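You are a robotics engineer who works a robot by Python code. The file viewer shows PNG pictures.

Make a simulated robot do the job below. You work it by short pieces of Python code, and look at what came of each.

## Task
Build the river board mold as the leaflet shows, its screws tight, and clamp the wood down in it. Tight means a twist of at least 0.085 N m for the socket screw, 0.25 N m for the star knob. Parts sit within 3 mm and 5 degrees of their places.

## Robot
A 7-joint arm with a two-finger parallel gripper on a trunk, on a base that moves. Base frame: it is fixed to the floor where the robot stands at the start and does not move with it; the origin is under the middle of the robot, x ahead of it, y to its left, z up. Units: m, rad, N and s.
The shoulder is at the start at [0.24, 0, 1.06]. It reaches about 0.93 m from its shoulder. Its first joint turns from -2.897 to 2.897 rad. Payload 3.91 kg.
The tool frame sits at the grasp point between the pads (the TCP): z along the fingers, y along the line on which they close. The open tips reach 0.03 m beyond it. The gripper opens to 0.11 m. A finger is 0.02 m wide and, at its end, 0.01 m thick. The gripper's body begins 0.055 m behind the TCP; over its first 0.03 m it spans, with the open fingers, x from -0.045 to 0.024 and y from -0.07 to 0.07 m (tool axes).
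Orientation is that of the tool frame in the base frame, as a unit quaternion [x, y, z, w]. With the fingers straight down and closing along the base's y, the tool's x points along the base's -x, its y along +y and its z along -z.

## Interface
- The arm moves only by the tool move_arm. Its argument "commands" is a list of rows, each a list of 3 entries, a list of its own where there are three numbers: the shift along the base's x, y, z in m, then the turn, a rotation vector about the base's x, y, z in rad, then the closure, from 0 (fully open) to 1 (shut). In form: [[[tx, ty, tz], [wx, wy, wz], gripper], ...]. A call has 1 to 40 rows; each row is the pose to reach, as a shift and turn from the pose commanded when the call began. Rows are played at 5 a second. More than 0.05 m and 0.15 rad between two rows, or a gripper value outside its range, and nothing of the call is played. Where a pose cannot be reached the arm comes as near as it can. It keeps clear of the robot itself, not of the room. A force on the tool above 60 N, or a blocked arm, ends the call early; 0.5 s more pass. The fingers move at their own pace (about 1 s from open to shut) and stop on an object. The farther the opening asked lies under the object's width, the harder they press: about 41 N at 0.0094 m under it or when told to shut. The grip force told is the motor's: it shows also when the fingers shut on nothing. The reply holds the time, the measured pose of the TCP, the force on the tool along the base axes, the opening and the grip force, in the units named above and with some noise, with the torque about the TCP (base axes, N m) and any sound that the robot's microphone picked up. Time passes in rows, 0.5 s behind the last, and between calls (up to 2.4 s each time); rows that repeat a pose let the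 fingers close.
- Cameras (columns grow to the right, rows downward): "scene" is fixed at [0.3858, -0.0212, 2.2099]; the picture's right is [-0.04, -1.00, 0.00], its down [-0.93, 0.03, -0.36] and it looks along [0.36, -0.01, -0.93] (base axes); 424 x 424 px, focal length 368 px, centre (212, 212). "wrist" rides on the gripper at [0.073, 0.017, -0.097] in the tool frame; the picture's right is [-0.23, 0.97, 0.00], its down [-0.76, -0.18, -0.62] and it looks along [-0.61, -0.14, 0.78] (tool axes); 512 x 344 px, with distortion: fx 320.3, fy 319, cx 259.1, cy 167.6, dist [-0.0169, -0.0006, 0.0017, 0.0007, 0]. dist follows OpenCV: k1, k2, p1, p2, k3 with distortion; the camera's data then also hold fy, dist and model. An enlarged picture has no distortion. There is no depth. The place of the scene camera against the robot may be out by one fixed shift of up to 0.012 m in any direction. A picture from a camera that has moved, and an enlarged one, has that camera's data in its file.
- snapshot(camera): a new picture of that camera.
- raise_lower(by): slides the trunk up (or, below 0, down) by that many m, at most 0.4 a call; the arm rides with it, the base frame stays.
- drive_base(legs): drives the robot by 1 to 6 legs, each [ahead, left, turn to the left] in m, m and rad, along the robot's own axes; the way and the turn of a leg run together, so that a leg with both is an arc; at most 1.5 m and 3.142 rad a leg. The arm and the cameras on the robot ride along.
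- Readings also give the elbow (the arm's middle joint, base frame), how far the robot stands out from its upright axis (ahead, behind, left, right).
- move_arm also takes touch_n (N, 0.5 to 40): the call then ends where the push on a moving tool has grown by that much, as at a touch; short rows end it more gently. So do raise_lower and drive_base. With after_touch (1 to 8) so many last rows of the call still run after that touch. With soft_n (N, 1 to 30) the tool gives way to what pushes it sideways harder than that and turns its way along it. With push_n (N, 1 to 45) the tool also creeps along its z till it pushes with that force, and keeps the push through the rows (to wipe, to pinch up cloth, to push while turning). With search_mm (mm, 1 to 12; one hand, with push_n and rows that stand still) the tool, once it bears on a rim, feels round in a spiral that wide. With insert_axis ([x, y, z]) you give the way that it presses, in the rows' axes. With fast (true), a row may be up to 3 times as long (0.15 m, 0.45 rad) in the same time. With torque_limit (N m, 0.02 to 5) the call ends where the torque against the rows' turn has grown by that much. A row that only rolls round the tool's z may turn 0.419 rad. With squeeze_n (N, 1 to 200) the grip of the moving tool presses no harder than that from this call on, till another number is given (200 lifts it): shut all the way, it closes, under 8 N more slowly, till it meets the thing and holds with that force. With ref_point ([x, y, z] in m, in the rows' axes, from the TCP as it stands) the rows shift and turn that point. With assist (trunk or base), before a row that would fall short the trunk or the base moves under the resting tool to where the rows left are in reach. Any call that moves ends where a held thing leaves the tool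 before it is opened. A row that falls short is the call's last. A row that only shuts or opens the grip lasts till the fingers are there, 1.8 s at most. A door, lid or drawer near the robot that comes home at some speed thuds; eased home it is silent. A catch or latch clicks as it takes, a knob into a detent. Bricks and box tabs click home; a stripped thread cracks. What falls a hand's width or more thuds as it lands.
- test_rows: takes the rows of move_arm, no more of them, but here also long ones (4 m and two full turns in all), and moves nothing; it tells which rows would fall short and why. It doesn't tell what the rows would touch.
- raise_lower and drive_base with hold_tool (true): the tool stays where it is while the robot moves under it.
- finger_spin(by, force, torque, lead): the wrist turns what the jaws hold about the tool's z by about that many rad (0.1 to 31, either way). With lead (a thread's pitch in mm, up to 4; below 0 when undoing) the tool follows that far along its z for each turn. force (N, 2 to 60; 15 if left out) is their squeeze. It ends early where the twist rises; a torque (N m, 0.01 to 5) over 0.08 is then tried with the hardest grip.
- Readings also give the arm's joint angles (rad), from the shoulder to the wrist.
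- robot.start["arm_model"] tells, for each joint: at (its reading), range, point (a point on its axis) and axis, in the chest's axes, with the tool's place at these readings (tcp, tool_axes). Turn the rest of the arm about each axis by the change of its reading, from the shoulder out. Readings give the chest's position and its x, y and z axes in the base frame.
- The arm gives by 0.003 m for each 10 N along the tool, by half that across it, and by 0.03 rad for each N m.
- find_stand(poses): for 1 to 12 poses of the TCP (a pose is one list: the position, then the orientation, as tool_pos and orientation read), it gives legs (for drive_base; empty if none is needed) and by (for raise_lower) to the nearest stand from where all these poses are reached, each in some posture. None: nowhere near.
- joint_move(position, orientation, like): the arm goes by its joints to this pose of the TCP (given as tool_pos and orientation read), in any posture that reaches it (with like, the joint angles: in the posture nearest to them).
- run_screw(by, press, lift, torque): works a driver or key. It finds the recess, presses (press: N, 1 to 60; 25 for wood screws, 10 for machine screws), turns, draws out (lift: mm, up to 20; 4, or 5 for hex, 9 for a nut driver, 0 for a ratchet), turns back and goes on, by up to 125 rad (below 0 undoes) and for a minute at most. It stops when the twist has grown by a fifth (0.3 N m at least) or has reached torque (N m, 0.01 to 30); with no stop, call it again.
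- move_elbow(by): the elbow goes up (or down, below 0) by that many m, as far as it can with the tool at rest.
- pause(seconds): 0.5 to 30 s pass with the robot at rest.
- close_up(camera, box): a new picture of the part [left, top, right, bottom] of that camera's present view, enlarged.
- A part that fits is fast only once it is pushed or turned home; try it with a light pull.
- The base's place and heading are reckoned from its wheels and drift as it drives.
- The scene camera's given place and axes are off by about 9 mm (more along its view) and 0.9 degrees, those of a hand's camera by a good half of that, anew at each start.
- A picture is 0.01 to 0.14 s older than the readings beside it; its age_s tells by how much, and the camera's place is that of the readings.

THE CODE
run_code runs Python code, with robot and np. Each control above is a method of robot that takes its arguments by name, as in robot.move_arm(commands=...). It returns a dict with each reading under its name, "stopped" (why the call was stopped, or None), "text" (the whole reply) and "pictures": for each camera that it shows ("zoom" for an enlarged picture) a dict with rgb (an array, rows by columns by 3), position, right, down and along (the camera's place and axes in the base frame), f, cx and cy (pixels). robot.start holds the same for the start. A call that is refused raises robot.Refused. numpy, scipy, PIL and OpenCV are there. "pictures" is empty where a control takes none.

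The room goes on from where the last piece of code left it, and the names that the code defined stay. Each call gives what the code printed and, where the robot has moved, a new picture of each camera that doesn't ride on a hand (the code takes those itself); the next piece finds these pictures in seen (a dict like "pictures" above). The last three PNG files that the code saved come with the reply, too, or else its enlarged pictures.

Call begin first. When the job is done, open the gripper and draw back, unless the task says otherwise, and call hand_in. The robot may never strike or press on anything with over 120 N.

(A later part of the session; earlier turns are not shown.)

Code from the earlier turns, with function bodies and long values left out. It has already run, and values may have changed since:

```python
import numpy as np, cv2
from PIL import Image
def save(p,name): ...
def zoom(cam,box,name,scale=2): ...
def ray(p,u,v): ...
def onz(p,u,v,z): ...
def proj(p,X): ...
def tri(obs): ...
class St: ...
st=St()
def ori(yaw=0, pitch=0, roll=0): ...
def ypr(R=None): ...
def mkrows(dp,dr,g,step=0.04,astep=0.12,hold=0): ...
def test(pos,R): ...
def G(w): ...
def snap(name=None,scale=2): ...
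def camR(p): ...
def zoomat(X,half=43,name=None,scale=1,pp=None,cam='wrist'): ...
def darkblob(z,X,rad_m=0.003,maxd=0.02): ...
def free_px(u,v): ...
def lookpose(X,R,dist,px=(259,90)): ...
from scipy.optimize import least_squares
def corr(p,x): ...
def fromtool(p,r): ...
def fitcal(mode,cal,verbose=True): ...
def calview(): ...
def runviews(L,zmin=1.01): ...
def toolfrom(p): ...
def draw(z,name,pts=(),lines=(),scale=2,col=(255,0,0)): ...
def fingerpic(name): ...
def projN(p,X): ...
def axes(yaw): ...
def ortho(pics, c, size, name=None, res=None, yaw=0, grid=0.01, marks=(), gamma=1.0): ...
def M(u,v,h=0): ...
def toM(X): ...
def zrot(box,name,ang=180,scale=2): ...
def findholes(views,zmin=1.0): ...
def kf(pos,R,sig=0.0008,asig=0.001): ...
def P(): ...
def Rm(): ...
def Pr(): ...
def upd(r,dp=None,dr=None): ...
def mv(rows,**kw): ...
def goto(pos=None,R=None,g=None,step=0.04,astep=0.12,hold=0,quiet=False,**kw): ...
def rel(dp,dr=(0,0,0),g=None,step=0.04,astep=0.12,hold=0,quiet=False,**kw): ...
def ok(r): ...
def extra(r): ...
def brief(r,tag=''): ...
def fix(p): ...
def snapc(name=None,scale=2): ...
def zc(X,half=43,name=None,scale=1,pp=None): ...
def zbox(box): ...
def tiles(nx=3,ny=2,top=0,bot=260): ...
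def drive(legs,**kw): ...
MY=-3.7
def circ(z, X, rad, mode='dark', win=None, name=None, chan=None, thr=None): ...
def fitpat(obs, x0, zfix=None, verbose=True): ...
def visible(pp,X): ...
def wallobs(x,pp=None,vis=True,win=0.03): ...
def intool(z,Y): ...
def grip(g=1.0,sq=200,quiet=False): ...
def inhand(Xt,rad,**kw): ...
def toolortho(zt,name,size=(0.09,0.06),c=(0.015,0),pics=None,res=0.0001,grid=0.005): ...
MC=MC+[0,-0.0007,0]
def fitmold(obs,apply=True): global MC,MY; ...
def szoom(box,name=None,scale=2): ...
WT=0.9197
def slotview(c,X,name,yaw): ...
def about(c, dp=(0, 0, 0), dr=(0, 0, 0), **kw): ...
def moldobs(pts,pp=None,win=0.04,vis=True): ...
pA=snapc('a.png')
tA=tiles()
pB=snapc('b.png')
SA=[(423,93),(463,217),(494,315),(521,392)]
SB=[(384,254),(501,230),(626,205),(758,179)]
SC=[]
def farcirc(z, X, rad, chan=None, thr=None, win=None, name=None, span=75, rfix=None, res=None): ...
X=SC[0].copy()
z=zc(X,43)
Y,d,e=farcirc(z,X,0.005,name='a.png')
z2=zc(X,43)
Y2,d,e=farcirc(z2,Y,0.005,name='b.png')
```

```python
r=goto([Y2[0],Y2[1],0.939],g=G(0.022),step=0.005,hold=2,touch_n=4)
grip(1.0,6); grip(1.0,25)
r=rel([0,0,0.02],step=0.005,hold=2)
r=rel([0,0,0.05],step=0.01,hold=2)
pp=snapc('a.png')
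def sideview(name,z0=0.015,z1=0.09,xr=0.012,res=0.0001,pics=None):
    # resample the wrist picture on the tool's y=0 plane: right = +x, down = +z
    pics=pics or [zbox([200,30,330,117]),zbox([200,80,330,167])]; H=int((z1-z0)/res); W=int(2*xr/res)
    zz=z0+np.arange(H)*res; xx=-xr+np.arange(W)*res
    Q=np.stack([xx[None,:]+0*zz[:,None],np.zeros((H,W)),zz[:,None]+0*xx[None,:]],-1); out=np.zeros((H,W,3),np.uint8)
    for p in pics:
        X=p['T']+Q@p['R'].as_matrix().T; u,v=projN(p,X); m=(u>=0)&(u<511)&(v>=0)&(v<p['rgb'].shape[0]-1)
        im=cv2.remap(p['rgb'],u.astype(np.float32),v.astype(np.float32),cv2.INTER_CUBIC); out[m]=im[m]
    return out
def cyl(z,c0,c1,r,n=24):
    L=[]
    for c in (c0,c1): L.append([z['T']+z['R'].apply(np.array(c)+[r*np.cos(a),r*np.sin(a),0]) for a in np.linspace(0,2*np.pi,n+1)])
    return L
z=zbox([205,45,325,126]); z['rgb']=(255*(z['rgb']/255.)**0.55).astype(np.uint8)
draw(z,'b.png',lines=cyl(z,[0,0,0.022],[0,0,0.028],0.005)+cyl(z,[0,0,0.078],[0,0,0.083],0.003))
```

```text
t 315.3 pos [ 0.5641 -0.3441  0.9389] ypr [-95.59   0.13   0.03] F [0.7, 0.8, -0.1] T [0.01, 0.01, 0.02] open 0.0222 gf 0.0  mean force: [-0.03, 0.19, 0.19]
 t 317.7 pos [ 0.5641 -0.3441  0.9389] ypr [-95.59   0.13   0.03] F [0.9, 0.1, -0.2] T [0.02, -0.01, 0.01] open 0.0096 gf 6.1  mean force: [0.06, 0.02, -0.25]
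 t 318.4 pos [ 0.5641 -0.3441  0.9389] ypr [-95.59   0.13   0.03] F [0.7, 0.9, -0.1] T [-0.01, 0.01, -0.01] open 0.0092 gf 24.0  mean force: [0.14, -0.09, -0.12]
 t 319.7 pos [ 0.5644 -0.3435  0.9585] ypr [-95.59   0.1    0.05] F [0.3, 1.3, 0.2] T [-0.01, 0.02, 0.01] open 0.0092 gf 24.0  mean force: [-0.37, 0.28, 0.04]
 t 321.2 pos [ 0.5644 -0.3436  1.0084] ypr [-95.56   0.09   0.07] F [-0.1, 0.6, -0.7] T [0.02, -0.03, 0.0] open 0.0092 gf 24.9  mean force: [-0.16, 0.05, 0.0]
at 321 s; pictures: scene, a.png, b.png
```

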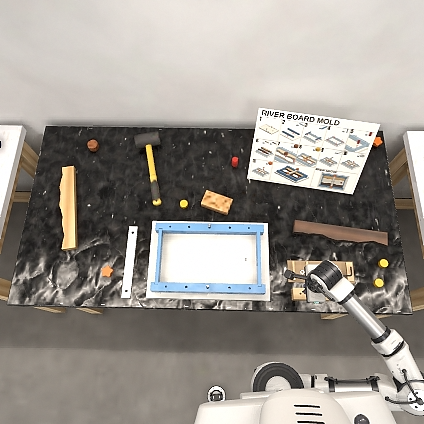

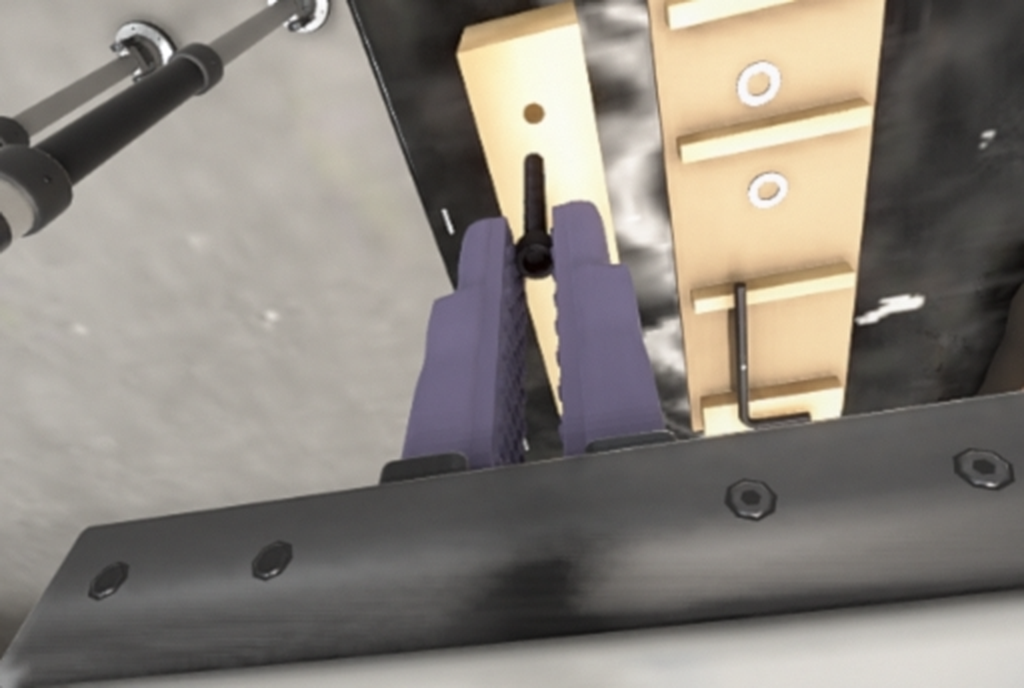

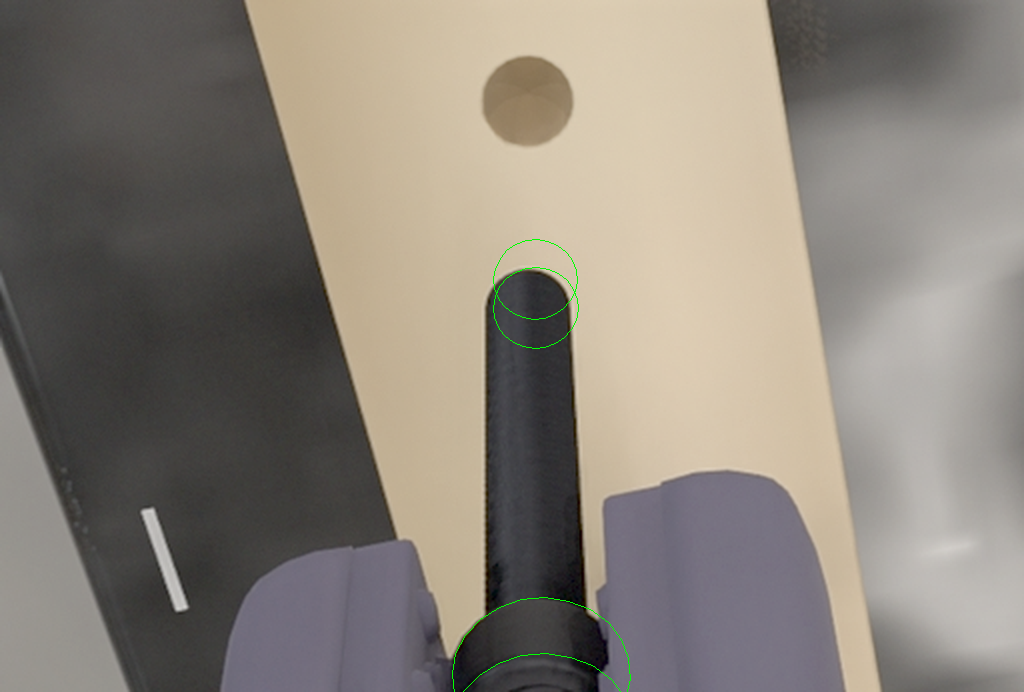

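```python
from scipy.ndimage import map_coordinates
def arcfit(z,X,rad,side=1,chan=None,win=None,name=None,span=75,rfix=None,res=None,wide=(0.45,1.6)):
    # side=1: far half (top rim of a cylinder), side=-1: half toward the camera (bottom rim); inside is high in chan
    win=win or 2*rad*wide[1]+0.006; res=res or max(0.00005,win/700)
    o=ortho(z,X,(win,win),res=res); H=o.shape[0]; f=o.astype(float)
    g=cv2.GaussianBlur(chan(f) if chan else -f.mean(2),(0,0),1.2)
    c=np.array([H/2,H/2]); away=side*(np.array(X[:2])-z['position'][:2]); a0=np.arctan2(-away[0],-away[1]); r0=rad/res
    for it,(lo,hi) in enumerate([wide,(0.7,1.3),(0.85,1.15),(0.9,1.1)]):
        pts=[]
        for a in a0+np.radians(np.linspace(-span,span,41)):
            rr=np.arange(lo*r0-2,hi*r0+2,0.5); xs=c[0]+rr*np.cos(a); ys=c[1]+rr*np.sin(a)
            s=map_coordinates(g,[ys,xs],order=1,mode='nearest'); d=-(s[6:]-s[:-6]); i=d.argmax()+3; pts.append((xs[i],ys[i],d.max()))
        pts=np.array(pts)
        s=least_squares(lambda q:np.r_[np.hypot(pts[:,0]-q[0],pts[:,1]-q[1])-q[2],(q[2]-(rfix or rad)/res)*(30 if rfix or it==0 else 0.01)],[c[0],c[1],r0],loss='cauchy',f_scale=1.5)
        c=s.x[:2]; r0=s.x[2]
    e=np.median(np.abs(s.fun[:-1]))*res
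    Y=np.array(X)+[(H/2-c[1])*res,(H/2-c[0])*res,0]
    im=(255*(o/255.)**0.6).astype(np.uint8); cv2.circle(im,(int(c[0]*16),int(c[1]*16)),int(r0*16),(255,0,0),1,cv2.LINE_AA,4); st.dbg.append(im)
    if name: Image.fromarray(im).save(name)
    return Y,2*r0*res,e
st.dbg=[]
def dbg(name,n=4,h=300):
    ims=[cv2.resize(i,(int(i.shape[1]*h/i.shape[0]),h),interpolation=cv2.INTER_AREA) for i in st.dbg[-n:]]
    Image.fromarray(np.hstack(ims)).save(name)
def toolpt(z,q): return z['T']+z['R'].apply(q)
def screwtip(tip):
    pp=snapc(); z=zc(toolpt(pp,tip),43,pp=pp); Y,d,e=arcfit(z,toolpt(z,tip),0.003,side=-1,span=80)
    q=intool(z,Y); print('tip',np.round(q*1000,2),round(d*1000,2),round(e*1000,3)); return q
def servo_hole(H,tip,gap,rad=0.00375,n=3,tol=0.00025,chan=None):
    for i in range(n):
        z=zc(H,43); Y,d,e=arcfit(z,H,rad,side=-1,span=110,chan=chan)
        err=Y+[0,0,gap]-toolpt(z,tip); print('hole',np.round(toM(Y)*1000,2),round(d*1000,2),round(e*1000,3),'err',np.round(err*1000,2))
        if e>0.0001 or np.linalg.norm(err[:2])>0.004: print('bad fit'); return False
        H=Y
        if np.linalg.norm(err[:2])<tol: return True
        rel([err[0],err[1],0],hold=2,quiet=True)
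    return True
tip=screwtip([0,0,0.0775])
rel([0,0,0.03],quiet=True)
H=M(-0.11,-0.145,WT-MC[2]); R=ori(-95.5)
goto(H-R.apply(tip)+[0,0,0.04],R,step=0.03,quiet=True)
goto(H-R.apply(tip)+[0,0,0.016],step=0.01,hold=3)
tip=screwtip(tip)
servo_hole(H,tip,0.016)
dbg('a.png'); zc(H,43,'b.png',1)
```

```text
tip [ 0.26 -0.55 77.5 ] 6.01 0.004
 t 324.9 pos [ 0.593  -0.1632  1.0132] ypr [-95.58  -0.08  -0.03] F [0.5, -0.1, 0.8] T [-0.01, 0.04, 0.04] open 0.0092 gf 24.2  mean force: [-0.03, 0.15, -0.54]
tip [ 0.25 -0.54 77.5 ] 6.02 0.004
hole [-110.62 -146.18   39.2 ] 7.63 0.03 err [-0.72 -0.75 -0.46]
hole [-110.71 -146.01   39.2 ] 7.67 0.035 err [-0.68  0.14 -0.72]
hole [-110.57 -145.87   39.2 ] 7.67 0.032 err [ 0.3  -0.03 -0.27]
at 327 s; pictures: scene, a.png, b.png
```

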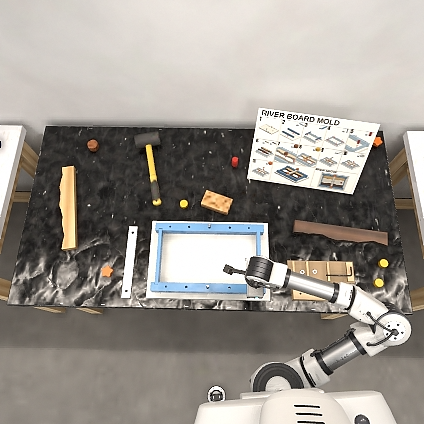

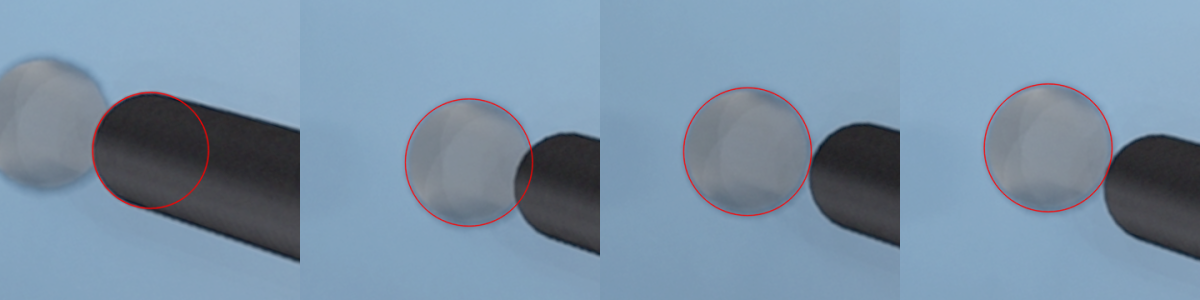

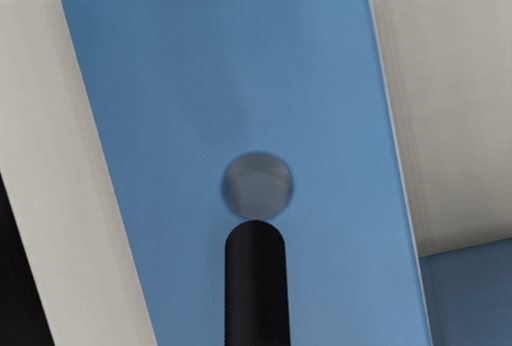

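```python
BL=lambda f:-f[...,2]
r=rel([0,0,-0.0135],step=0.003,hold=2,touch_n=2.5)
z=zc(H,43); ortho(z,H,(0.02,0.02),'a.png',yaw=MY,grid=0.002,res=0.00004)
r=rel([0,0,-0.012],step=0.0015,hold=2,touch_n=2.5)
if ok(r): r=rel([0,0,-0.034],step=0.003,hold=2,touch_n=3)
r=upd(robot.pause(seconds=0.6)); brief(r)
z=zbox([200,50,330,150]); z['rgb']=(255*(z['rgb']/255.)**0.6).astype(np.uint8); draw(z,'b.png'); print('tip height over base',toolpt(z,tip)[2]-MC[2])
```

```text
t 328.7 pos [ 0.592  -0.1643  0.9993] ypr [-95.65  -0.24  -0.07] F [-0.5, 0.4, 0.0] T [0.01, 0.02, -0.03] open 0.0092 gf 23.8  mean force: [-0.18, -0.06, -0.01]
 t 330.9 pos [ 0.592  -0.1642  0.9874] ypr [-95.67  -0.23  -0.09] F [-0.5, 0.2, 0.4] T [-0.01, 0.0, 0.03] open 0.0092 gf 24.2  mean force: [-0.14, -0.17, 0.37]
 t 333.9 pos [ 0.5917 -0.1639  0.9535] ypr [-95.67  -0.23  -0.04] F [0.9, -0.3, -0.8] T [-0.01, -0.02, -0.02] open 0.0092 gf 24.7  mean force: [0.04, 0.0, -0.23]
 t 334.5 pos [ 0.591  -0.1632  0.9538] ypr [-95.68  -0.25   0.07] F [0.0, -0.1, -0.5] T [-0.01, -0.01, 0.03] open 0.0092 gf 24.0  mean force: [0.09, -0.05, -0.21]
tip height over base -0.0040332165390902786
at 335 s; pictures: scene, a.png, b.png
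```

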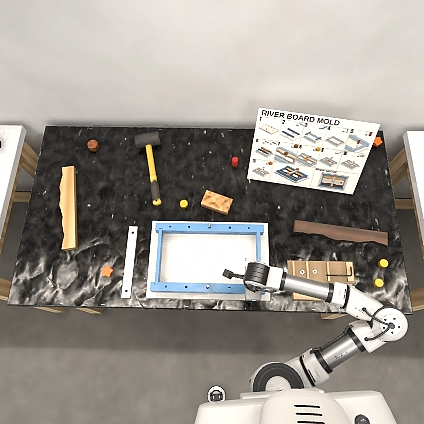

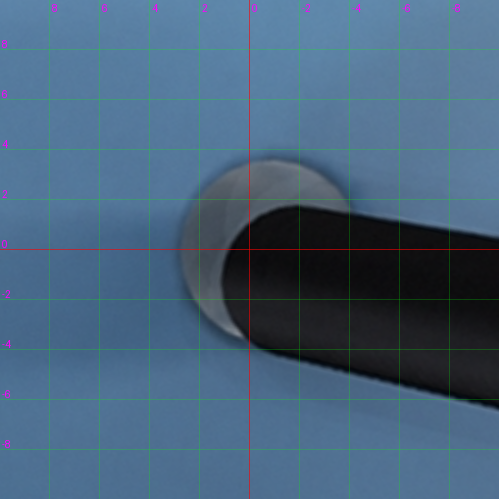

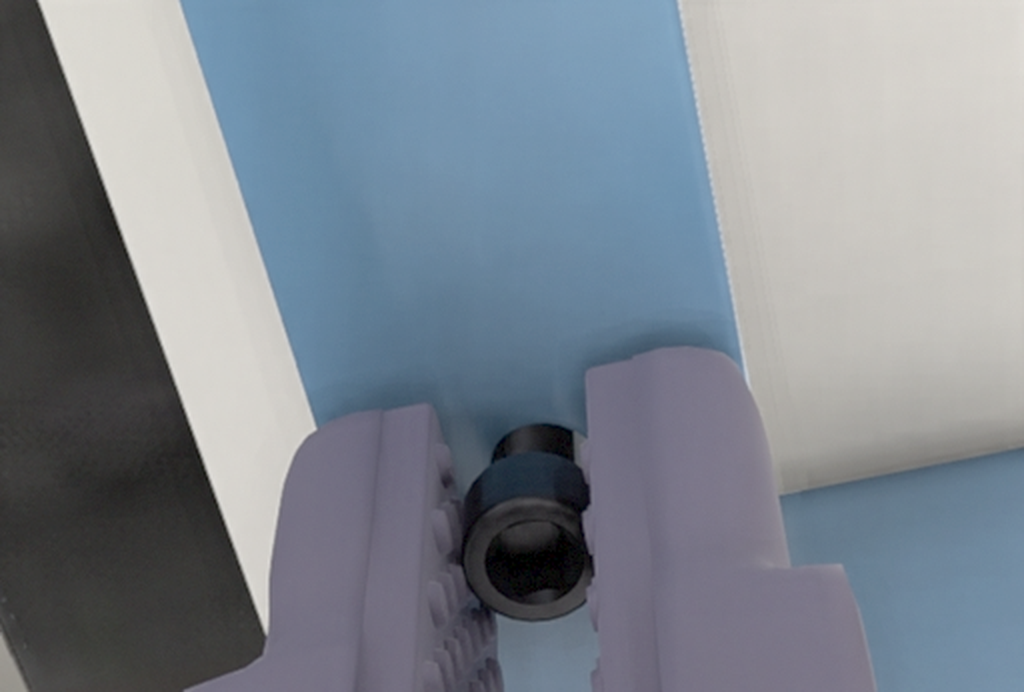

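```python
for i in range(3):
    r=rel([0,0,-0.001],step=0.0005,hold=3,touch_n=3)
    if not ok(r) or r['mean force'][2]>1.5: break
z=zbox([200,70,330,157]); z['rgb']=(255*(z['rgb']/255.)**0.6).astype(np.uint8); draw(z,'b.png'); print('tip height over base',toolpt(z,tip)[2]-MC[2])
```

```text
t 335.7 pos [ 0.5914 -0.1638  0.9526] ypr [-95.71  -0.19  -0.02] F [-1.0, -0.6, -0.2] T [-0.02, 0.0, -0.04] open 0.0092 gf 24.1  mean force: [-0.28, 0.17, 0.06]
 t 336.9 pos [ 0.5918 -0.164   0.9515] ypr [-95.7   -0.21  -0.04] F [-1.0, -0.5, 0.1] T [0.01, -0.03, 0.0] open 0.0091 gf 23.9  mean force: [-0.75, -0.19, -0.19]
 t 338.1 pos [ 0.5918 -0.164   0.9505] ypr [-95.7   -0.21  -0.04] F [-0.4, -0.8, -0.8] T [-0.02, -0.01, -0.01] open 0.0091 gf 23.1  mean force: [-1.25, -0.02, -0.22]
tip height over base -0.007070804830424882
at 338 s; pictures: scene, b.png
```

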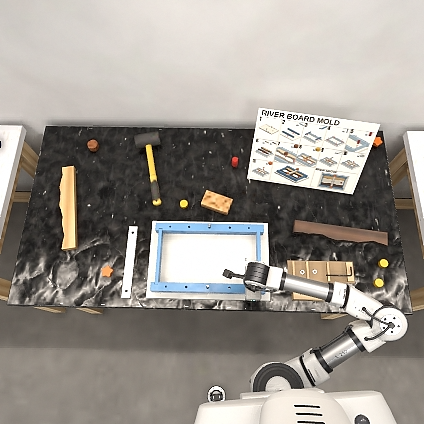

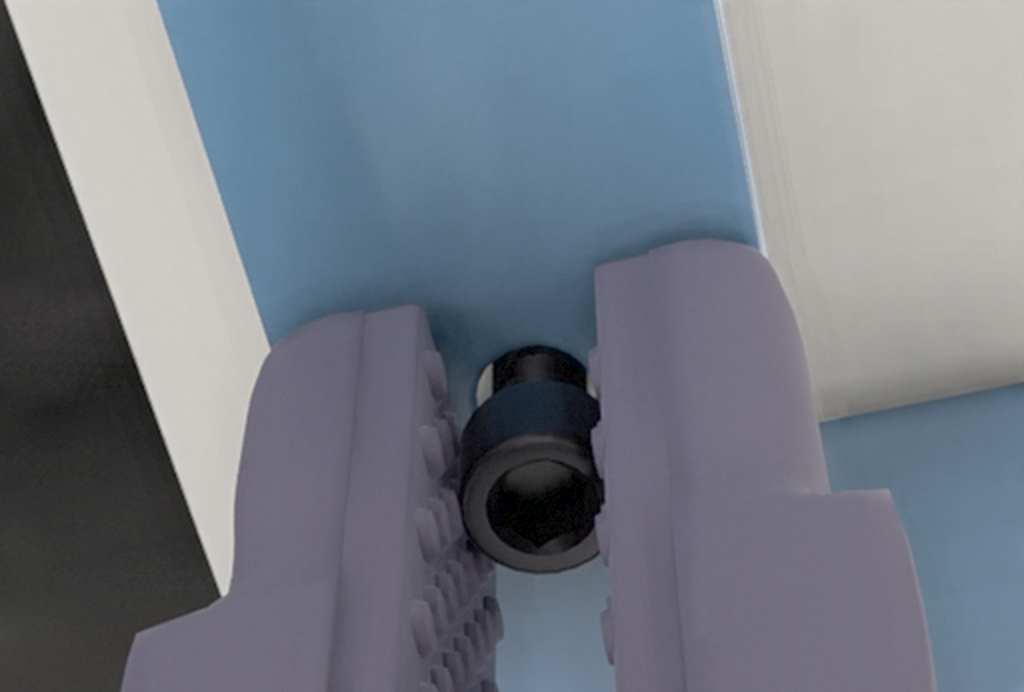

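```python
z=zbox([225,90,311,148]); z['rgb']=(255*(z['rgb']/255.)**0.55).astype(np.uint8)
Hh=onz(z,*proj(z,toolpt(z,[0,0,WT*0+0.0308])),WT)
draw(z,'b.png',lines=cyl(z,[0,0,0.022],[0,0,0.028],0.005)+cyl(z,[0,0,P()[2]-WT],[0,0,P()[2]-WT],0.00375))
```

```text
at 338 s; pictures: b.png
```

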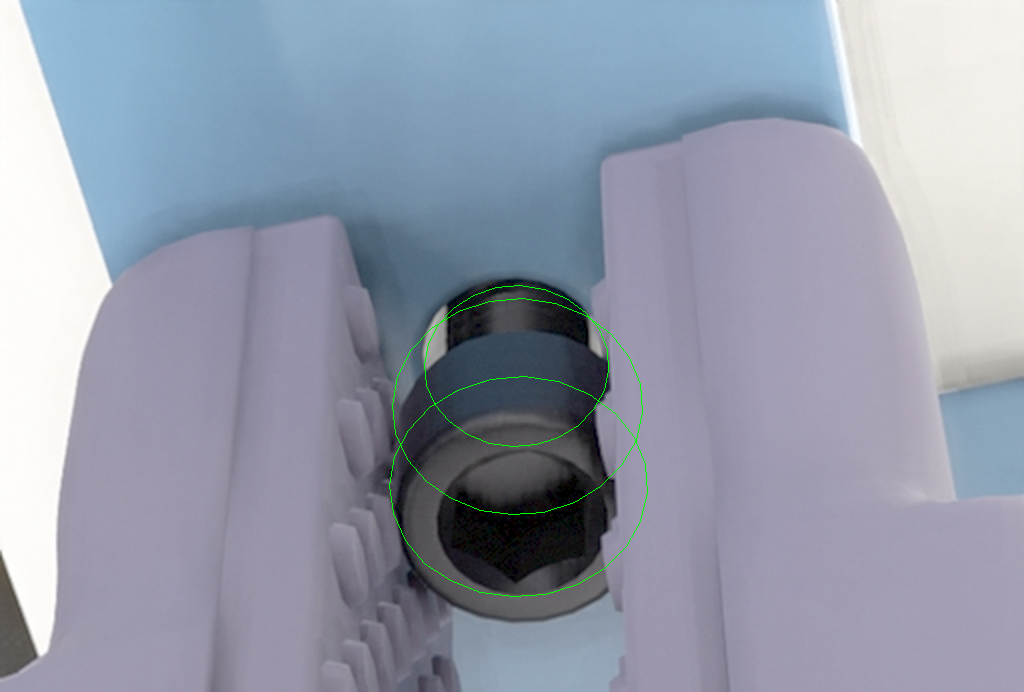

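```python
grip(G(0.02))
def headview(Hxy,name=None,zs=None):
    X=np.r_[Hxy[:2],WT+0.011]; z=zc(X,43); return z
zA=headview(P())
goto([P()[0],P()[1],0.957],step=0.002,hold=3)
zB=headview(P())
for z,n in((zA,'a.png'),(zB,'b.png')):
    z=dict(z); z['rgb']=(255*(z['rgb']/255.)**0.55).astype(np.uint8); h=z['T'][2]-WT
    draw(z,n,lines=cyl(z,[0,0,h-0.0113],[0,0,h-0.0053],0.005)+cyl(z,[0,0,h],[0,0,h],0.00375))
```

```text
t 339.3 pos [ 0.5924 -0.1643  0.9509] ypr [-95.69  -0.23  -0.09] F [1.1, 0.2, 0.7] T [0.0, -0.02, -0.01] open 0.0196 gf 0.1  mean force: [-0.43, 0.05, -0.1]
 t 340.6 pos [ 0.5924 -0.1644  0.957 ] ypr [-95.69  -0.23  -0.1 ] F [-0.8, 0.3, -0.5] T [0.03, -0.02, 0.02] open 0.0196 gf 0.0  mean force: [0.33, -0.14, 0.1]
at 341 s; pictures: scene, a.png, b.png
```

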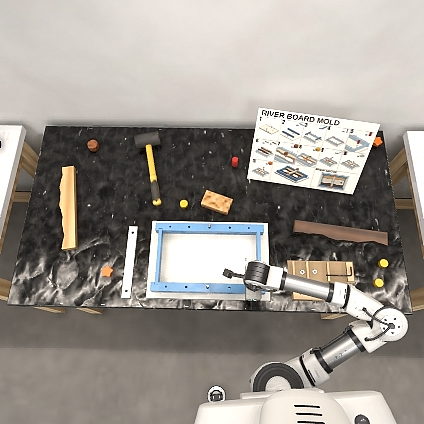

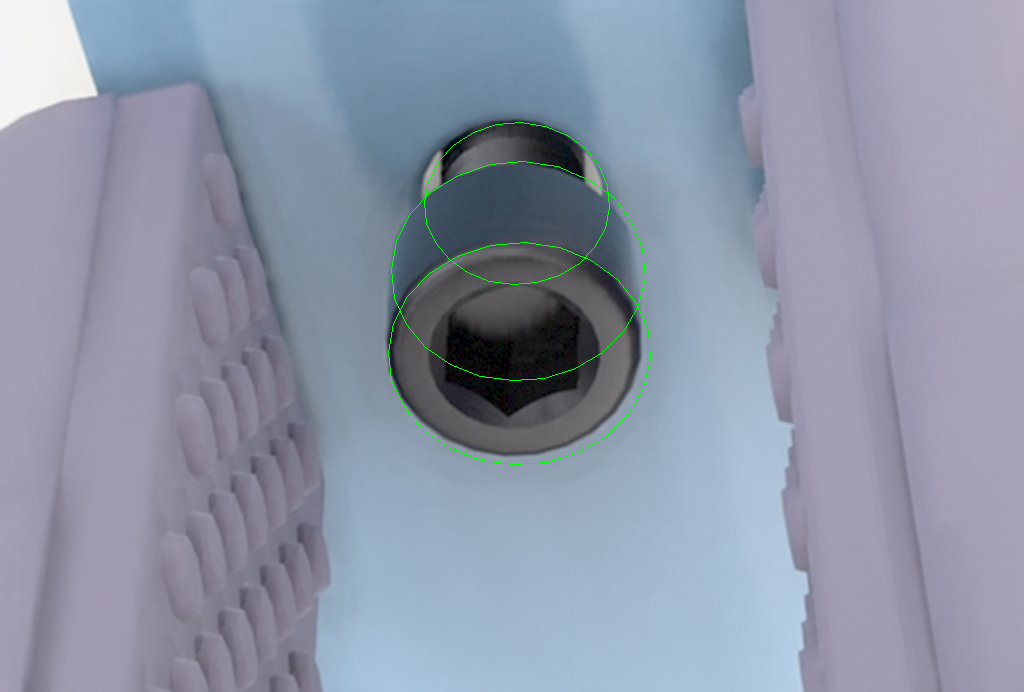

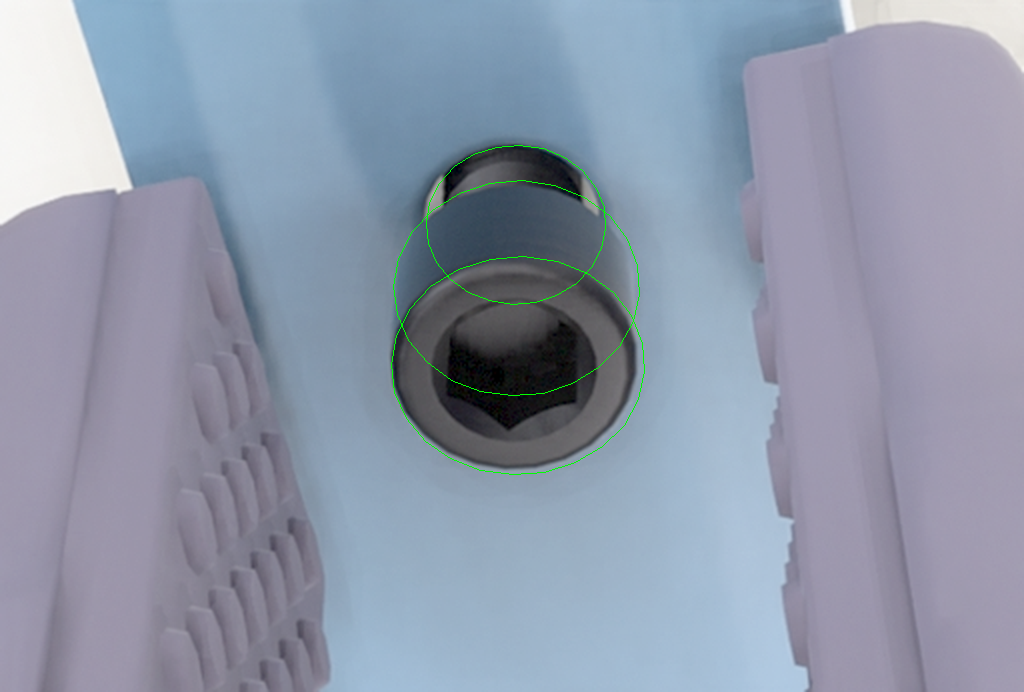

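```python
rel([0,0,-0.0008],hold=1,quiet=True)
def spin(**kw):
    r=upd(robot.finger_spin(**kw)); st.g=G(r['opening']); brief(r); return r
r=spin(by=6.3,force=15,lead=1.0); print(r['text'])
def headpic(name,hb,hh=0.006,rad=0.005):
    z=zc(np.r_[P()[:2],WT+hb+hh/2],43); z['rgb']=(255*(z['rgb']/255.)**0.55).astype(np.uint8); h=z['T'][2]-WT
    draw(z,name,lines=cyl(z,[0,0,h-hb-hh],[0,0,h-hb],rad)+cyl(z,[0,0,h],[0,0,h],0.00375),scale=1 if name.startswith('s') else 2)
headpic('a.png',0.0043)
```

```text
t 369.6 pos [ 0.592  -0.1639  0.9561] ypr [-97.29  -0.47  -0.19] F [0.7, -0.4, 0.1] T [-0.02, -0.03, 0.01] open 0.0168 gf 0.1  mean force: [-0.05, 0.17, 0.07] | fingers rolled: 6.301 | strokes: 3
time_s: 369.6
tool_pos: [0.592, -0.1639, 0.9561]
orientation: [0.751, 0.661, 0.002, -0.004]
contact_force: [0.7, -0.4, 0.1]
mean force: [-0.05, 0.17, 0.07]
torque: [-0.02, -0.03, 0.01]
opening: 0.0168
gripper_force: 0.1
joint angles: [1.162, 1.684, -1.267, 2.426, -1.26, 1.672, -0.154]
elbow: [0.4636, -0.4988, 1.1104]
trunk travel left (down, up): [-0.575, 0.107]
robot x, y, heading: [0.0485, -0.1798, -0.005]
stands out: [0.599, 0.34, 0.34, 0.376]
chest position: [0.1916, -0.1843, 1.0575]
chest axes: [[1.0, -0.0057, 0.0], [0.0057, 1.0, 0.0], [0.0, 0.0, 1.0]]
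fingers rolled: 6.301
strokes: 3
at 370 s; pictures: scene, a.png
```

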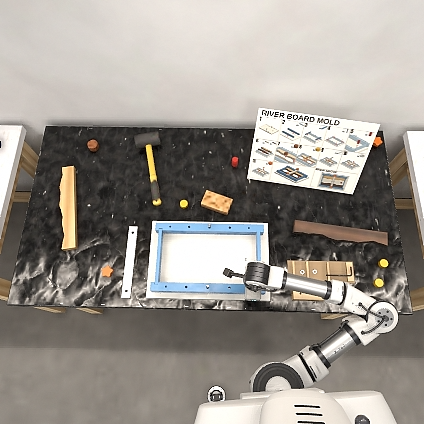

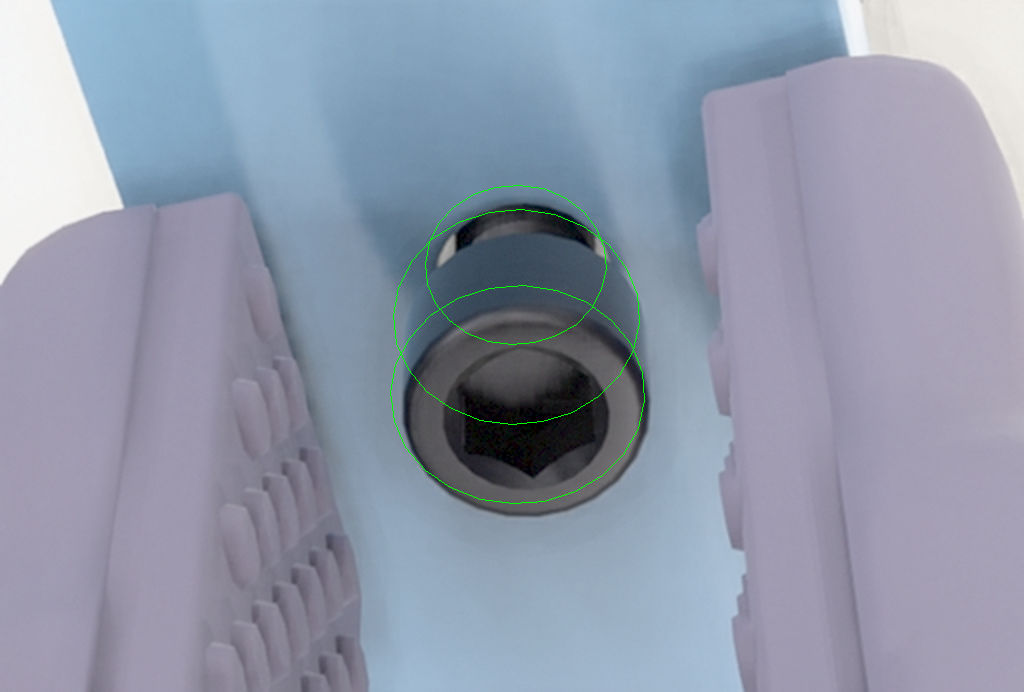

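```python
r=spin(by=31,force=15,lead=1.0,torque=0.16); print(r['text'])
headpic('a.png',0.0)
```

```text
t 428.7 pos [ 0.5909 -0.1647  0.9528] ypr [141.83   0.15  -0.43] F [0.3, 1.6, 0.2] T [0.0, -0.03, -0.03] open 0.016 gf 0.1  mean force: [0.23, 0.18, 0.14] | fingers rolled: 17.802 | strokes: 7
time_s: 428.7
tool_pos: [0.5909, -0.1647, 0.9528]
orientation: [0.945, -0.327, 0.0, -0.004]
contact_force: [0.3, 1.6, 0.2]
mean force: [0.23, 0.18, 0.14]
torque: [0.0, -0.03, -0.03]
opening: 0.016
gripper_force: 0.1
joint angles: [1.267, 2.068, -1.377, 2.428, -1.1, 1.311, 1.808]
elbow: [0.415, -0.4727, 1.2327]
trunk travel left (down, up): [-0.571, 0.112]
robot x, y, heading: [0.0485, -0.1798, -0.005]
stands out: [0.611, 0.34, 0.34, 0.362]
chest position: [0.1917, -0.1833, 1.0554]
chest axes: [[1.0, -0.0057, 0.0], [0.0057, 1.0, 0.0], [0.0, 0.0, 1.0]]
fingers rolled: 17.802
strokes: 7
at 429 s; pictures: scene, a.png
```

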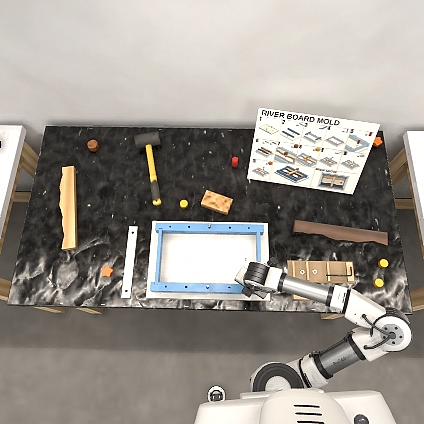

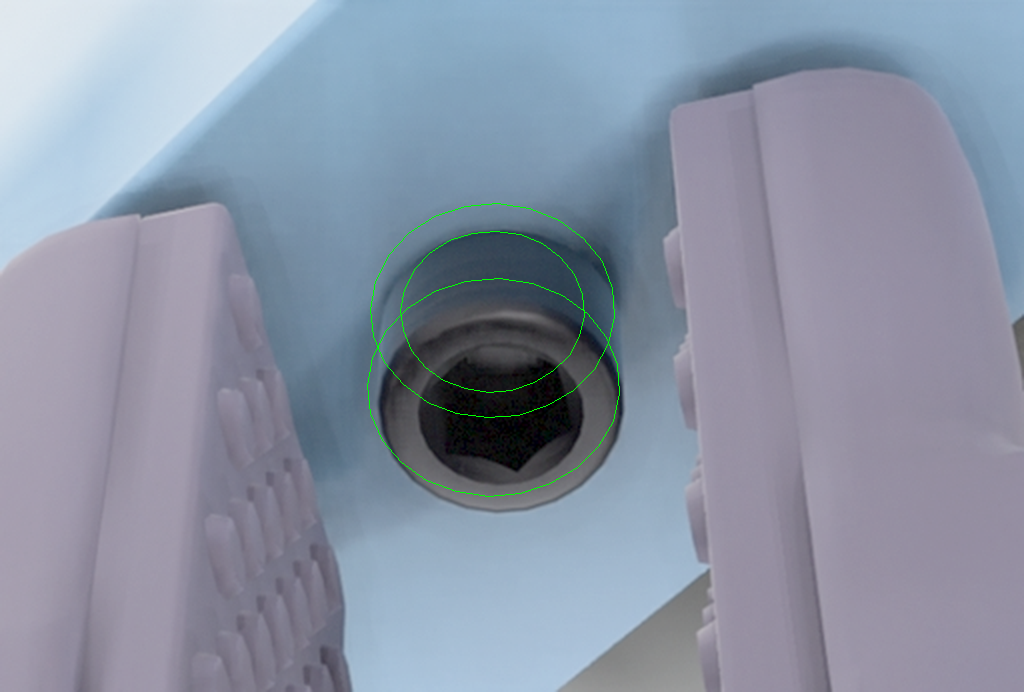

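```python
print(r.keys(), r['stopped'])
r=spin(by=20,force=15,lead=1.0,torque=0.16); print(r['text'])
headpic('a.png',0.0)
```

```text
dict_keys(['stopped', 'text', 'time_s', 'tool_pos', 'orientation', 'contact_force', 'mean force', 'torque', 'opening', 'gripper_force', 'joint angles', 'elbow', 'trunk travel left (down, up)', 'robot x, y, heading', 'stands out', 'chest position', 'chest axes', 'fingers rolled', 'strokes', 'pictures']) None
 t 483.9 pos [ 0.5919 -0.1641  0.9526] ypr [-154.12   -0.08   -0.33] F [-0.3, -0.5, -0.1] T [0.02, 0.03, 0.0] open 0.0157 gf 0.0 STOP mean force: [-0.04, 0.27, -0.3] | fingers rolled: 7.61 | strokes: 6 | stopped: it turns too hard, or the strokes slip, at about 0.14 N m
time_s: 483.9
tool_pos: [0.5919, -0.1641, 0.9526]
orientation: [0.975, 0.224, 0.0, -0.003]
contact_force: [-0.3, -0.5, -0.1]
mean force: [-0.04, 0.27, -0.3]
torque: [0.02, 0.03, 0.0]
opening: 0.0157
gripper_force: 0.0
joint angles: [1.206, 1.843, -1.325, 2.429, -1.208, 1.518, 0.791]
elbow: [0.4446, -0.4957, 1.1623]
trunk travel left (down, up): [-0.573, 0.11]
robot x, y, heading: [0.0485, -0.1798, -0.005]
stands out: [0.638, 0.34, 0.34, 0.377]
chest position: [0.1905, -0.1831, 1.058]
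chest axes: [[1.0, -0.0057, 0.0], [0.0057, 1.0, 0.0], [0.0, 0.0, 1.0]]
fingers rolled: 7.61
strokes: 6
stopped: it turns too hard, or the strokes slip, at about 0.14 N m
at 484 s; pictures: scene, a.png
```

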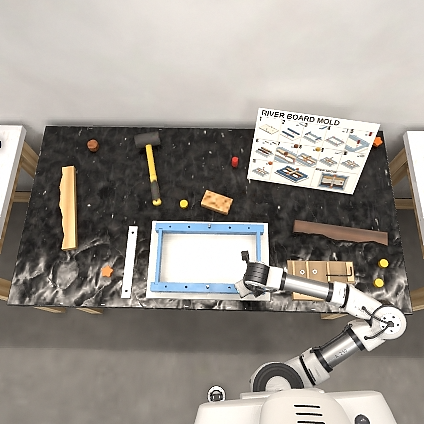

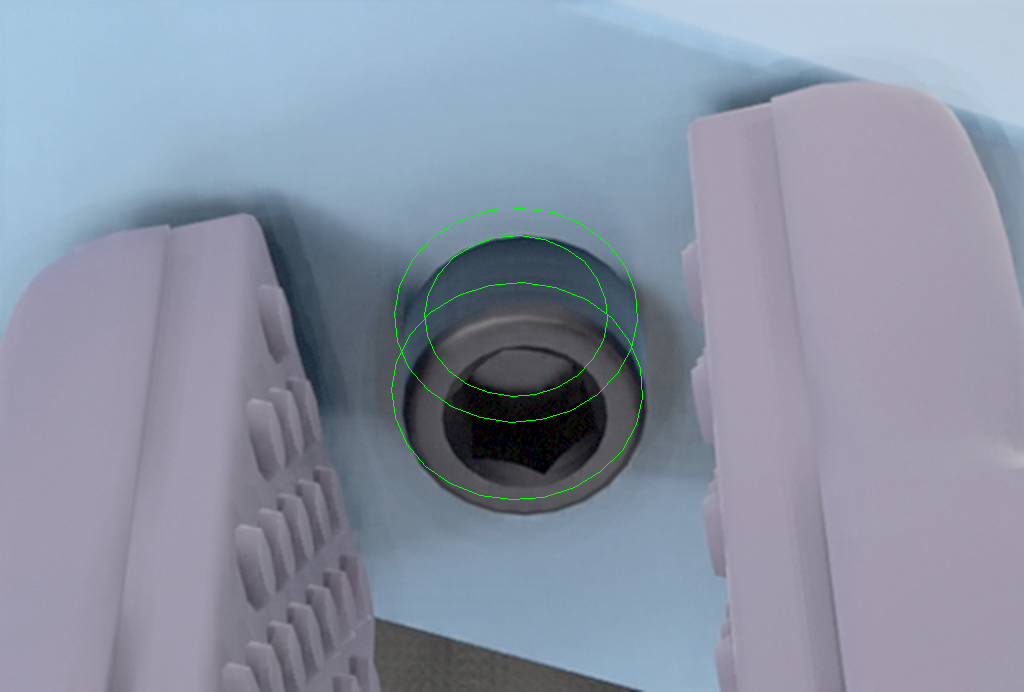

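```python
def fetch_screw(X):
    X=np.array(X); X[2]=0.917; R=ori(-95.5)
    goto([P()[0],P()[1],1.02],step=0.02,quiet=True)
    goto([X[0],X[1],1.02],R,g=G(0.026),quiet=True)
    goto([X[0],X[1],0.975],R,hold=3,quiet=True)
    z=zc(X,43); Y,d,e=arcfit(z,X,0.0049); print('head',Y,round(d*1000,2),round(e*1000,3))
    if e>0.00006 or abs(d-0.0098)>0.0005: return None
    goto([Y[0],Y[1],0.95],hold=3,quiet=True)
    z=zc(Y,43); Y,d,e=arcfit(z,Y,0.0049); print('head',Y,round(d*1000,2),round(e*1000,3))
    if e>0.00006 or abs(d-0.0098)>0.0005: return None
    r=goto([Y[0],Y[1],0.939],g=G(0.022),step=0.005,hold=2,touch_n=4,quiet=True)
    if not ok(r): return None
    grip(1.0,6,True); grip(1.0,25)
    rel([0,0,0.02],step=0.005,quiet=True); rel([0,0,0.05],step=0.01,hold=2,quiet=True)
    tip=screwtip([0,0,0.0775]); rel([0,0,0.035],quiet=True)
    return tip
def over_hole(u,v,tip):
    H=M(u,v,WT-MC[2]); R=ori(-95.5)
    goto(H-R.apply(tip)+[0,0,0.048],R,step=0.03,quiet=True)
    goto(H-R.apply(tip)+[0,0,0.017],step=0.01,hold=3)
    tip=screwtip(tip)
    good=servo_hole(H,tip,0.017,chan=BL); return good,tip,H
tip=fetch_screw(SC[1])
if tip is not None:
    good,tip,H=over_hole(0.11,-0.145,tip)
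dbg('a.png',5,200); zc(H,43,'b.png',1)
```

```text
head [ 0.5593 -0.3924  0.917 ] 9.73 0.011
head [ 0.5588 -0.3942  0.917 ] 9.82 0.011
 t 493.2 pos [ 0.559  -0.3936  0.939 ] ypr [-95.62   0.11  -0.07] F [-0.2, -0.4, -0.4] T [-0.03, 0.02, 0.05] open 0.009 gf 23.5  mean force: [0.11, -0.18, 0.02]
tip [-0.6  -0.32 77.5 ] 6.02 0.001
 t 500.6 pos [ 0.8119 -0.1831  1.0147] ypr [-95.63   0.06  -0.06] F [-1.3, 0.2, -0.6] T [0.03, 0.0, 0.0] open 0.009 gf 23.4  mean force: [-0.02, 0.0, -0.17]
tip [-0.59 -0.31 77.5 ] 6.01 0.002
hole [ 109.17 -146.37   39.2 ] 7.49 0.024 err [-1.07 -1.04 -0.53]
hole [ 109.43 -146.7    39.2 ] 7.52 0.026 err [-0.   -0.13 -0.59]
at 501 s; pictures: scene, a.png, b.png
```

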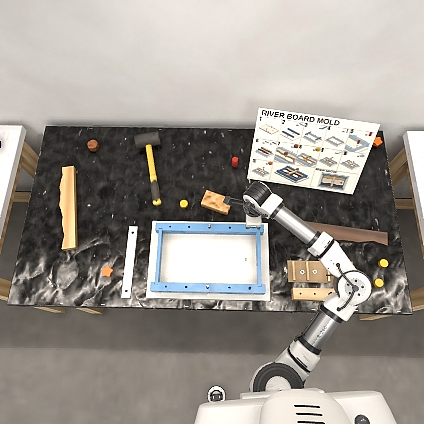

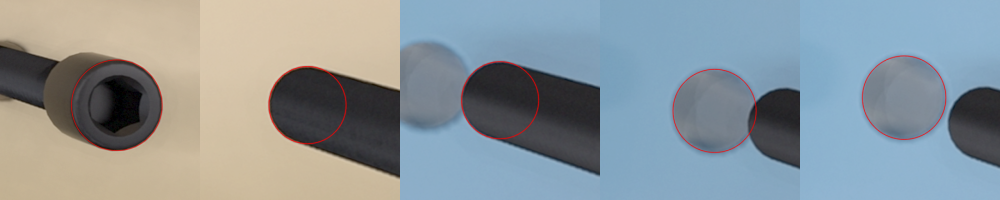

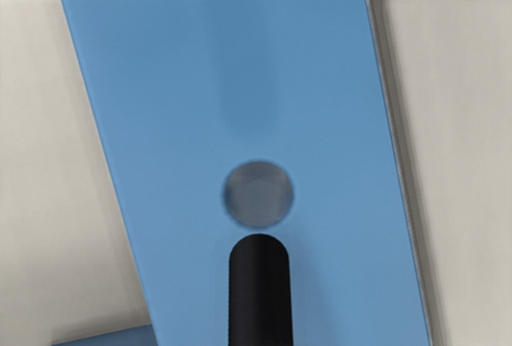

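```python
def insert_screw(tip):
    r=rel([0,0,-0.014],step=0.003,hold=1,touch_n=2.5,quiet=True)
    if ok(r): r=rel([0,0,-0.012],step=0.0015,hold=2,touch_n=2.5)
    if not ok(r): return False
    r=goto([P()[0],P()[1],0.9615],step=0.003,hold=2,touch_n=3)
    if not ok(r): return False
    r=goto([P()[0],P()[1],0.9520],step=0.001,hold=3,touch_n=3)
    return P()[2]<0.956
if good and insert_screw(tip):
    grip(G(0.02))
    goto([P()[0],P()[1],0.956],step=0.002,hold=3)
headpic('a.png',0.0053)
```

```text
t 504.9 pos [ 0.8113 -0.1845  0.9888] ypr [-95.74   0.08  -0.02] F [-0.1, 0.0, 0.3] T [-0.01, 0.01, 0.0] open 0.009 gf 23.4  mean force: [-0.07, -0.39, -0.28]
 t 507.5 pos [ 0.8113 -0.1844  0.9615] ypr [-95.74   0.08  -0.04] F [0.5, 0.0, 0.9] T [-0.02, 0.01, 0.02] open 0.009 gf 23.2  mean force: [0.01, 0.05, 0.08]
 t 510.3 pos [ 0.8111 -0.1851  0.9517] ypr [-95.69  -0.13  -0.06] F [-0.7, -1.3, -0.7] T [-0.02, 0.05, 0.0] open 0.0084 gf 25.2  mean force: [-0.41, -0.24, -0.91]
 t 511.3 pos [ 0.8109 -0.1854  0.9513] ypr [-95.66  -0.28  -0.08] F [-0.6, 0.0, -0.2] T [-0.02, 0.0, -0.01] open 0.0196 gf 0.1  mean force: [0.13, -0.45, -0.08]
 t 512.6 pos [ 0.811  -0.1855  0.9561] ypr [-95.64  -0.37  -0.09] F [0.4, 0.0, 0.6] T [0.01, 0.01, -0.03] open 0.0196 gf 0.2  mean force: [0.01, -0.09, -0.01]
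at 513 s; pictures: scene, a.png
```

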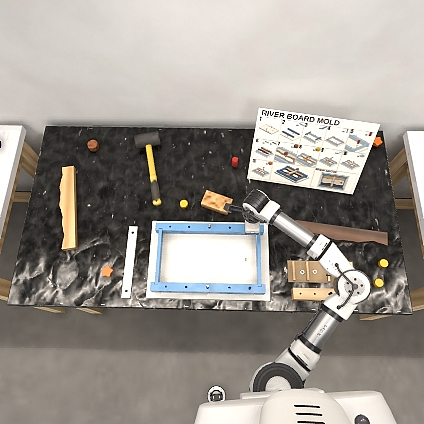

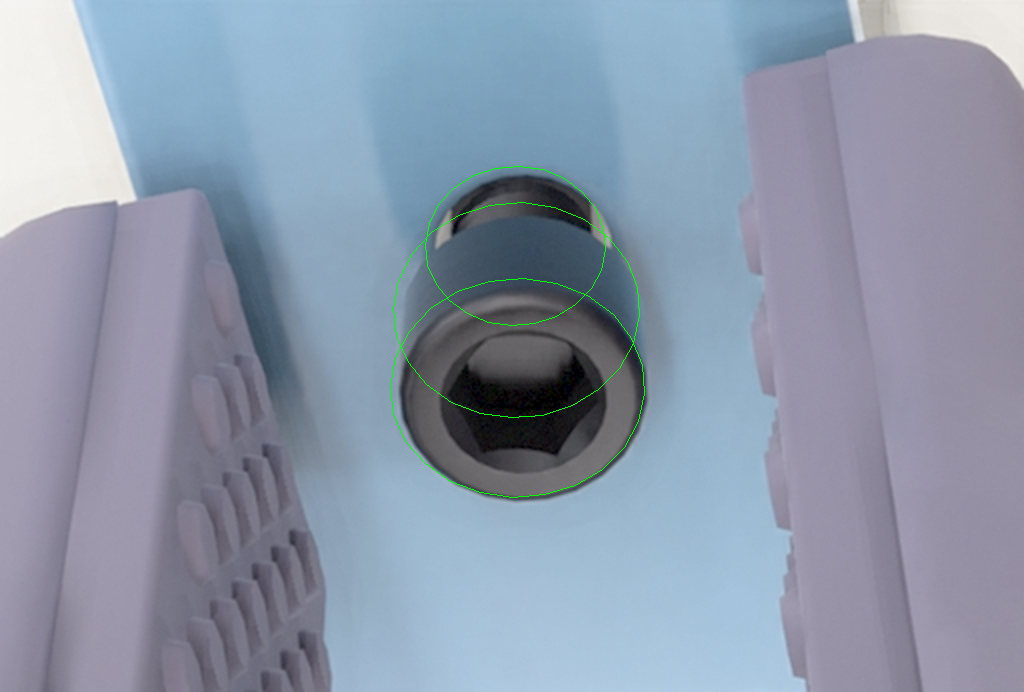

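```python
def drive_home(total=40,lead=1.0,torque=0.16,force=15,maxcalls=4):
    done=0
    for i in range(maxcalls):
        r=spin(by=min(31,max(6,total-done)),force=force,lead=lead,torque=torque); done+=r['fingers rolled']
        if r['stopped'] or done>total+3: break
    print('rolled',done); return r
rel(Rm().apply([-0.0003,0.0002,0]),hold=1,quiet=True)
r=drive_home()
headpic('a.png',0.0)
```

```text
t 581.5 pos [ 0.8099 -0.1855  0.9533] ypr [73.17  0.76 -0.71] F [0.4, -0.7, 0.5] T [-0.02, -0.01, -0.01] open 0.0163 gf 0.1  mean force: [0.54, -0.29, 0.1] | fingers rolled: 22.166 | strokes: 8
 t 644.6 pos [ 0.8107 -0.1841  0.9514] ypr [73.08  0.26 -1.19] F [-0.5, -0.4, -0.2] T [0.02, 0.01, 0.0] open 0.0162 gf 0.1 STOP mean force: [0.32, 0.15, -0.23] | fingers rolled: 11.868 | strokes: 7 | stopped: it turns too hard, or the strokes slip, at about 0.14 N m
rolled 34.034
at 645 s; pictures: scene, a.png
```

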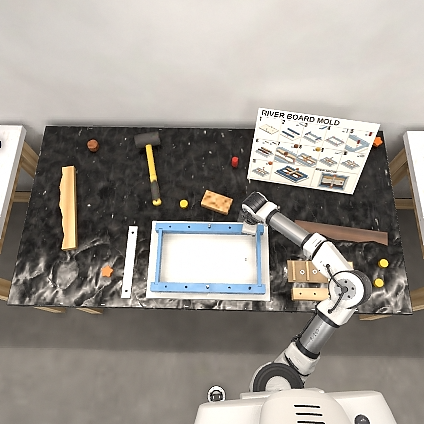

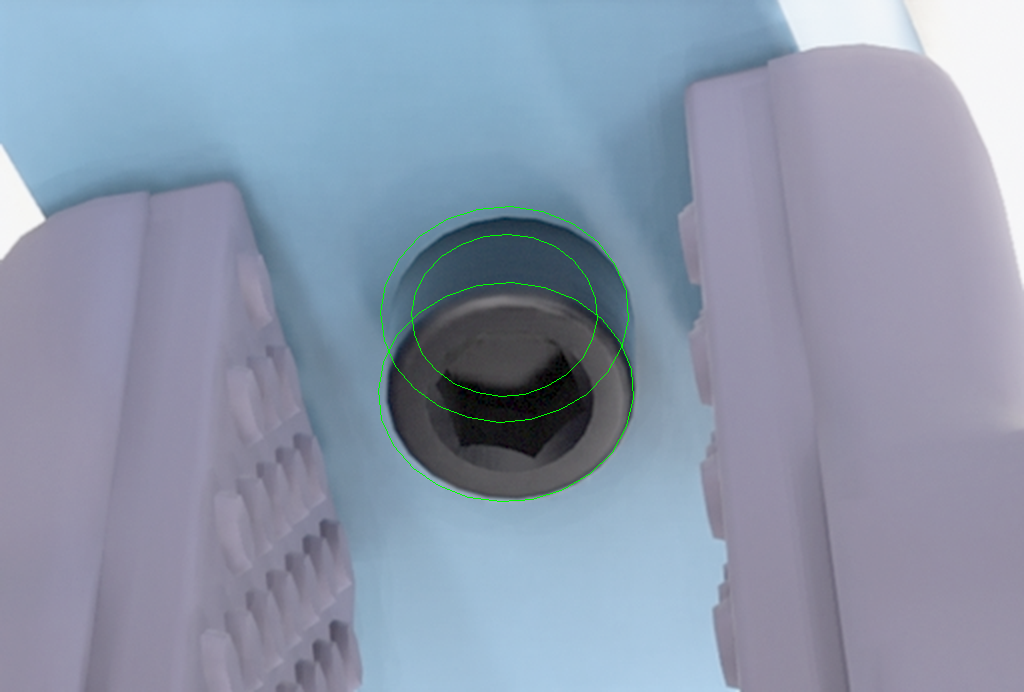

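```python
def unwind(yaw=-95.5):
    j7=st.r['joint angles'][6]; d=(yaw-ypr()[0]+180)%360-180
    opts=[d,d-360,d+360]; d=min(opts,key=lambda a:abs(j7-np.radians(a)))
    y0=ypr()[0]; n=int(np.ceil(abs(d)/100)) or 1
    for i in range(1,n+1):
        r=goto(None,ori(y0+d*i/n),astep=0.145,quiet=True)
        if not ok(r): return r
    return r
goto([P()[0],P()[1],1.03],step=0.02,quiet=True); unwind(); print(ypr(),st.r['joint angles'])
tip=fetch_screw(SC[2])
if tip is not None:
    good,tip,H=over_hole(0.11,0.145,tip)
dbg('a.png',5,200); zc(H,43,'b.png',1)
```

```text
[-95.513    0.0552   0.3669] [0.841, 1.843, -1.37, 1.618, -1.292, 1.749, -0.651]
head [ 0.5535 -0.4431  0.917 ] 9.8 0.014
head [ 0.5538 -0.4427  0.917 ] 9.8 0.013
 t 660.6 pos [ 0.5539 -0.4428  0.9388] ypr [-95.56   0.06  -0.11] F [0.9, 0.4, 0.0] T [-0.01, -0.02, 0.01] open 0.009 gf 23.9  mean force: [0.1, -0.54, 0.18]
tip [-0.69  0.22 77.5 ] 6.02 0.005
 t 670.0 pos [0.8389 0.1062 1.0139] ypr [-95.53   0.02  -0.1 ] F [-0.2, -0.3, -0.1] T [0.01, 0.02, 0.0] open 0.0089 gf 23.3  mean force: [0.39, 0.21, -0.59]
tip [-0.69  0.2  77.5 ] 6.03 0.002
hole [110.41 142.35  39.2 ] 7.55 0.02 err [ 0.69 -2.89 -0.17]
hole [110.26 142.79  39.2 ] 7.52 0.024 err [0.   0.28 0.13]
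hole [110.33 142.95  39.2 ] 7.51 0.025 err [0.03 0.36 0.25]
at 672 s; pictures: scene, a.png, b.png
```

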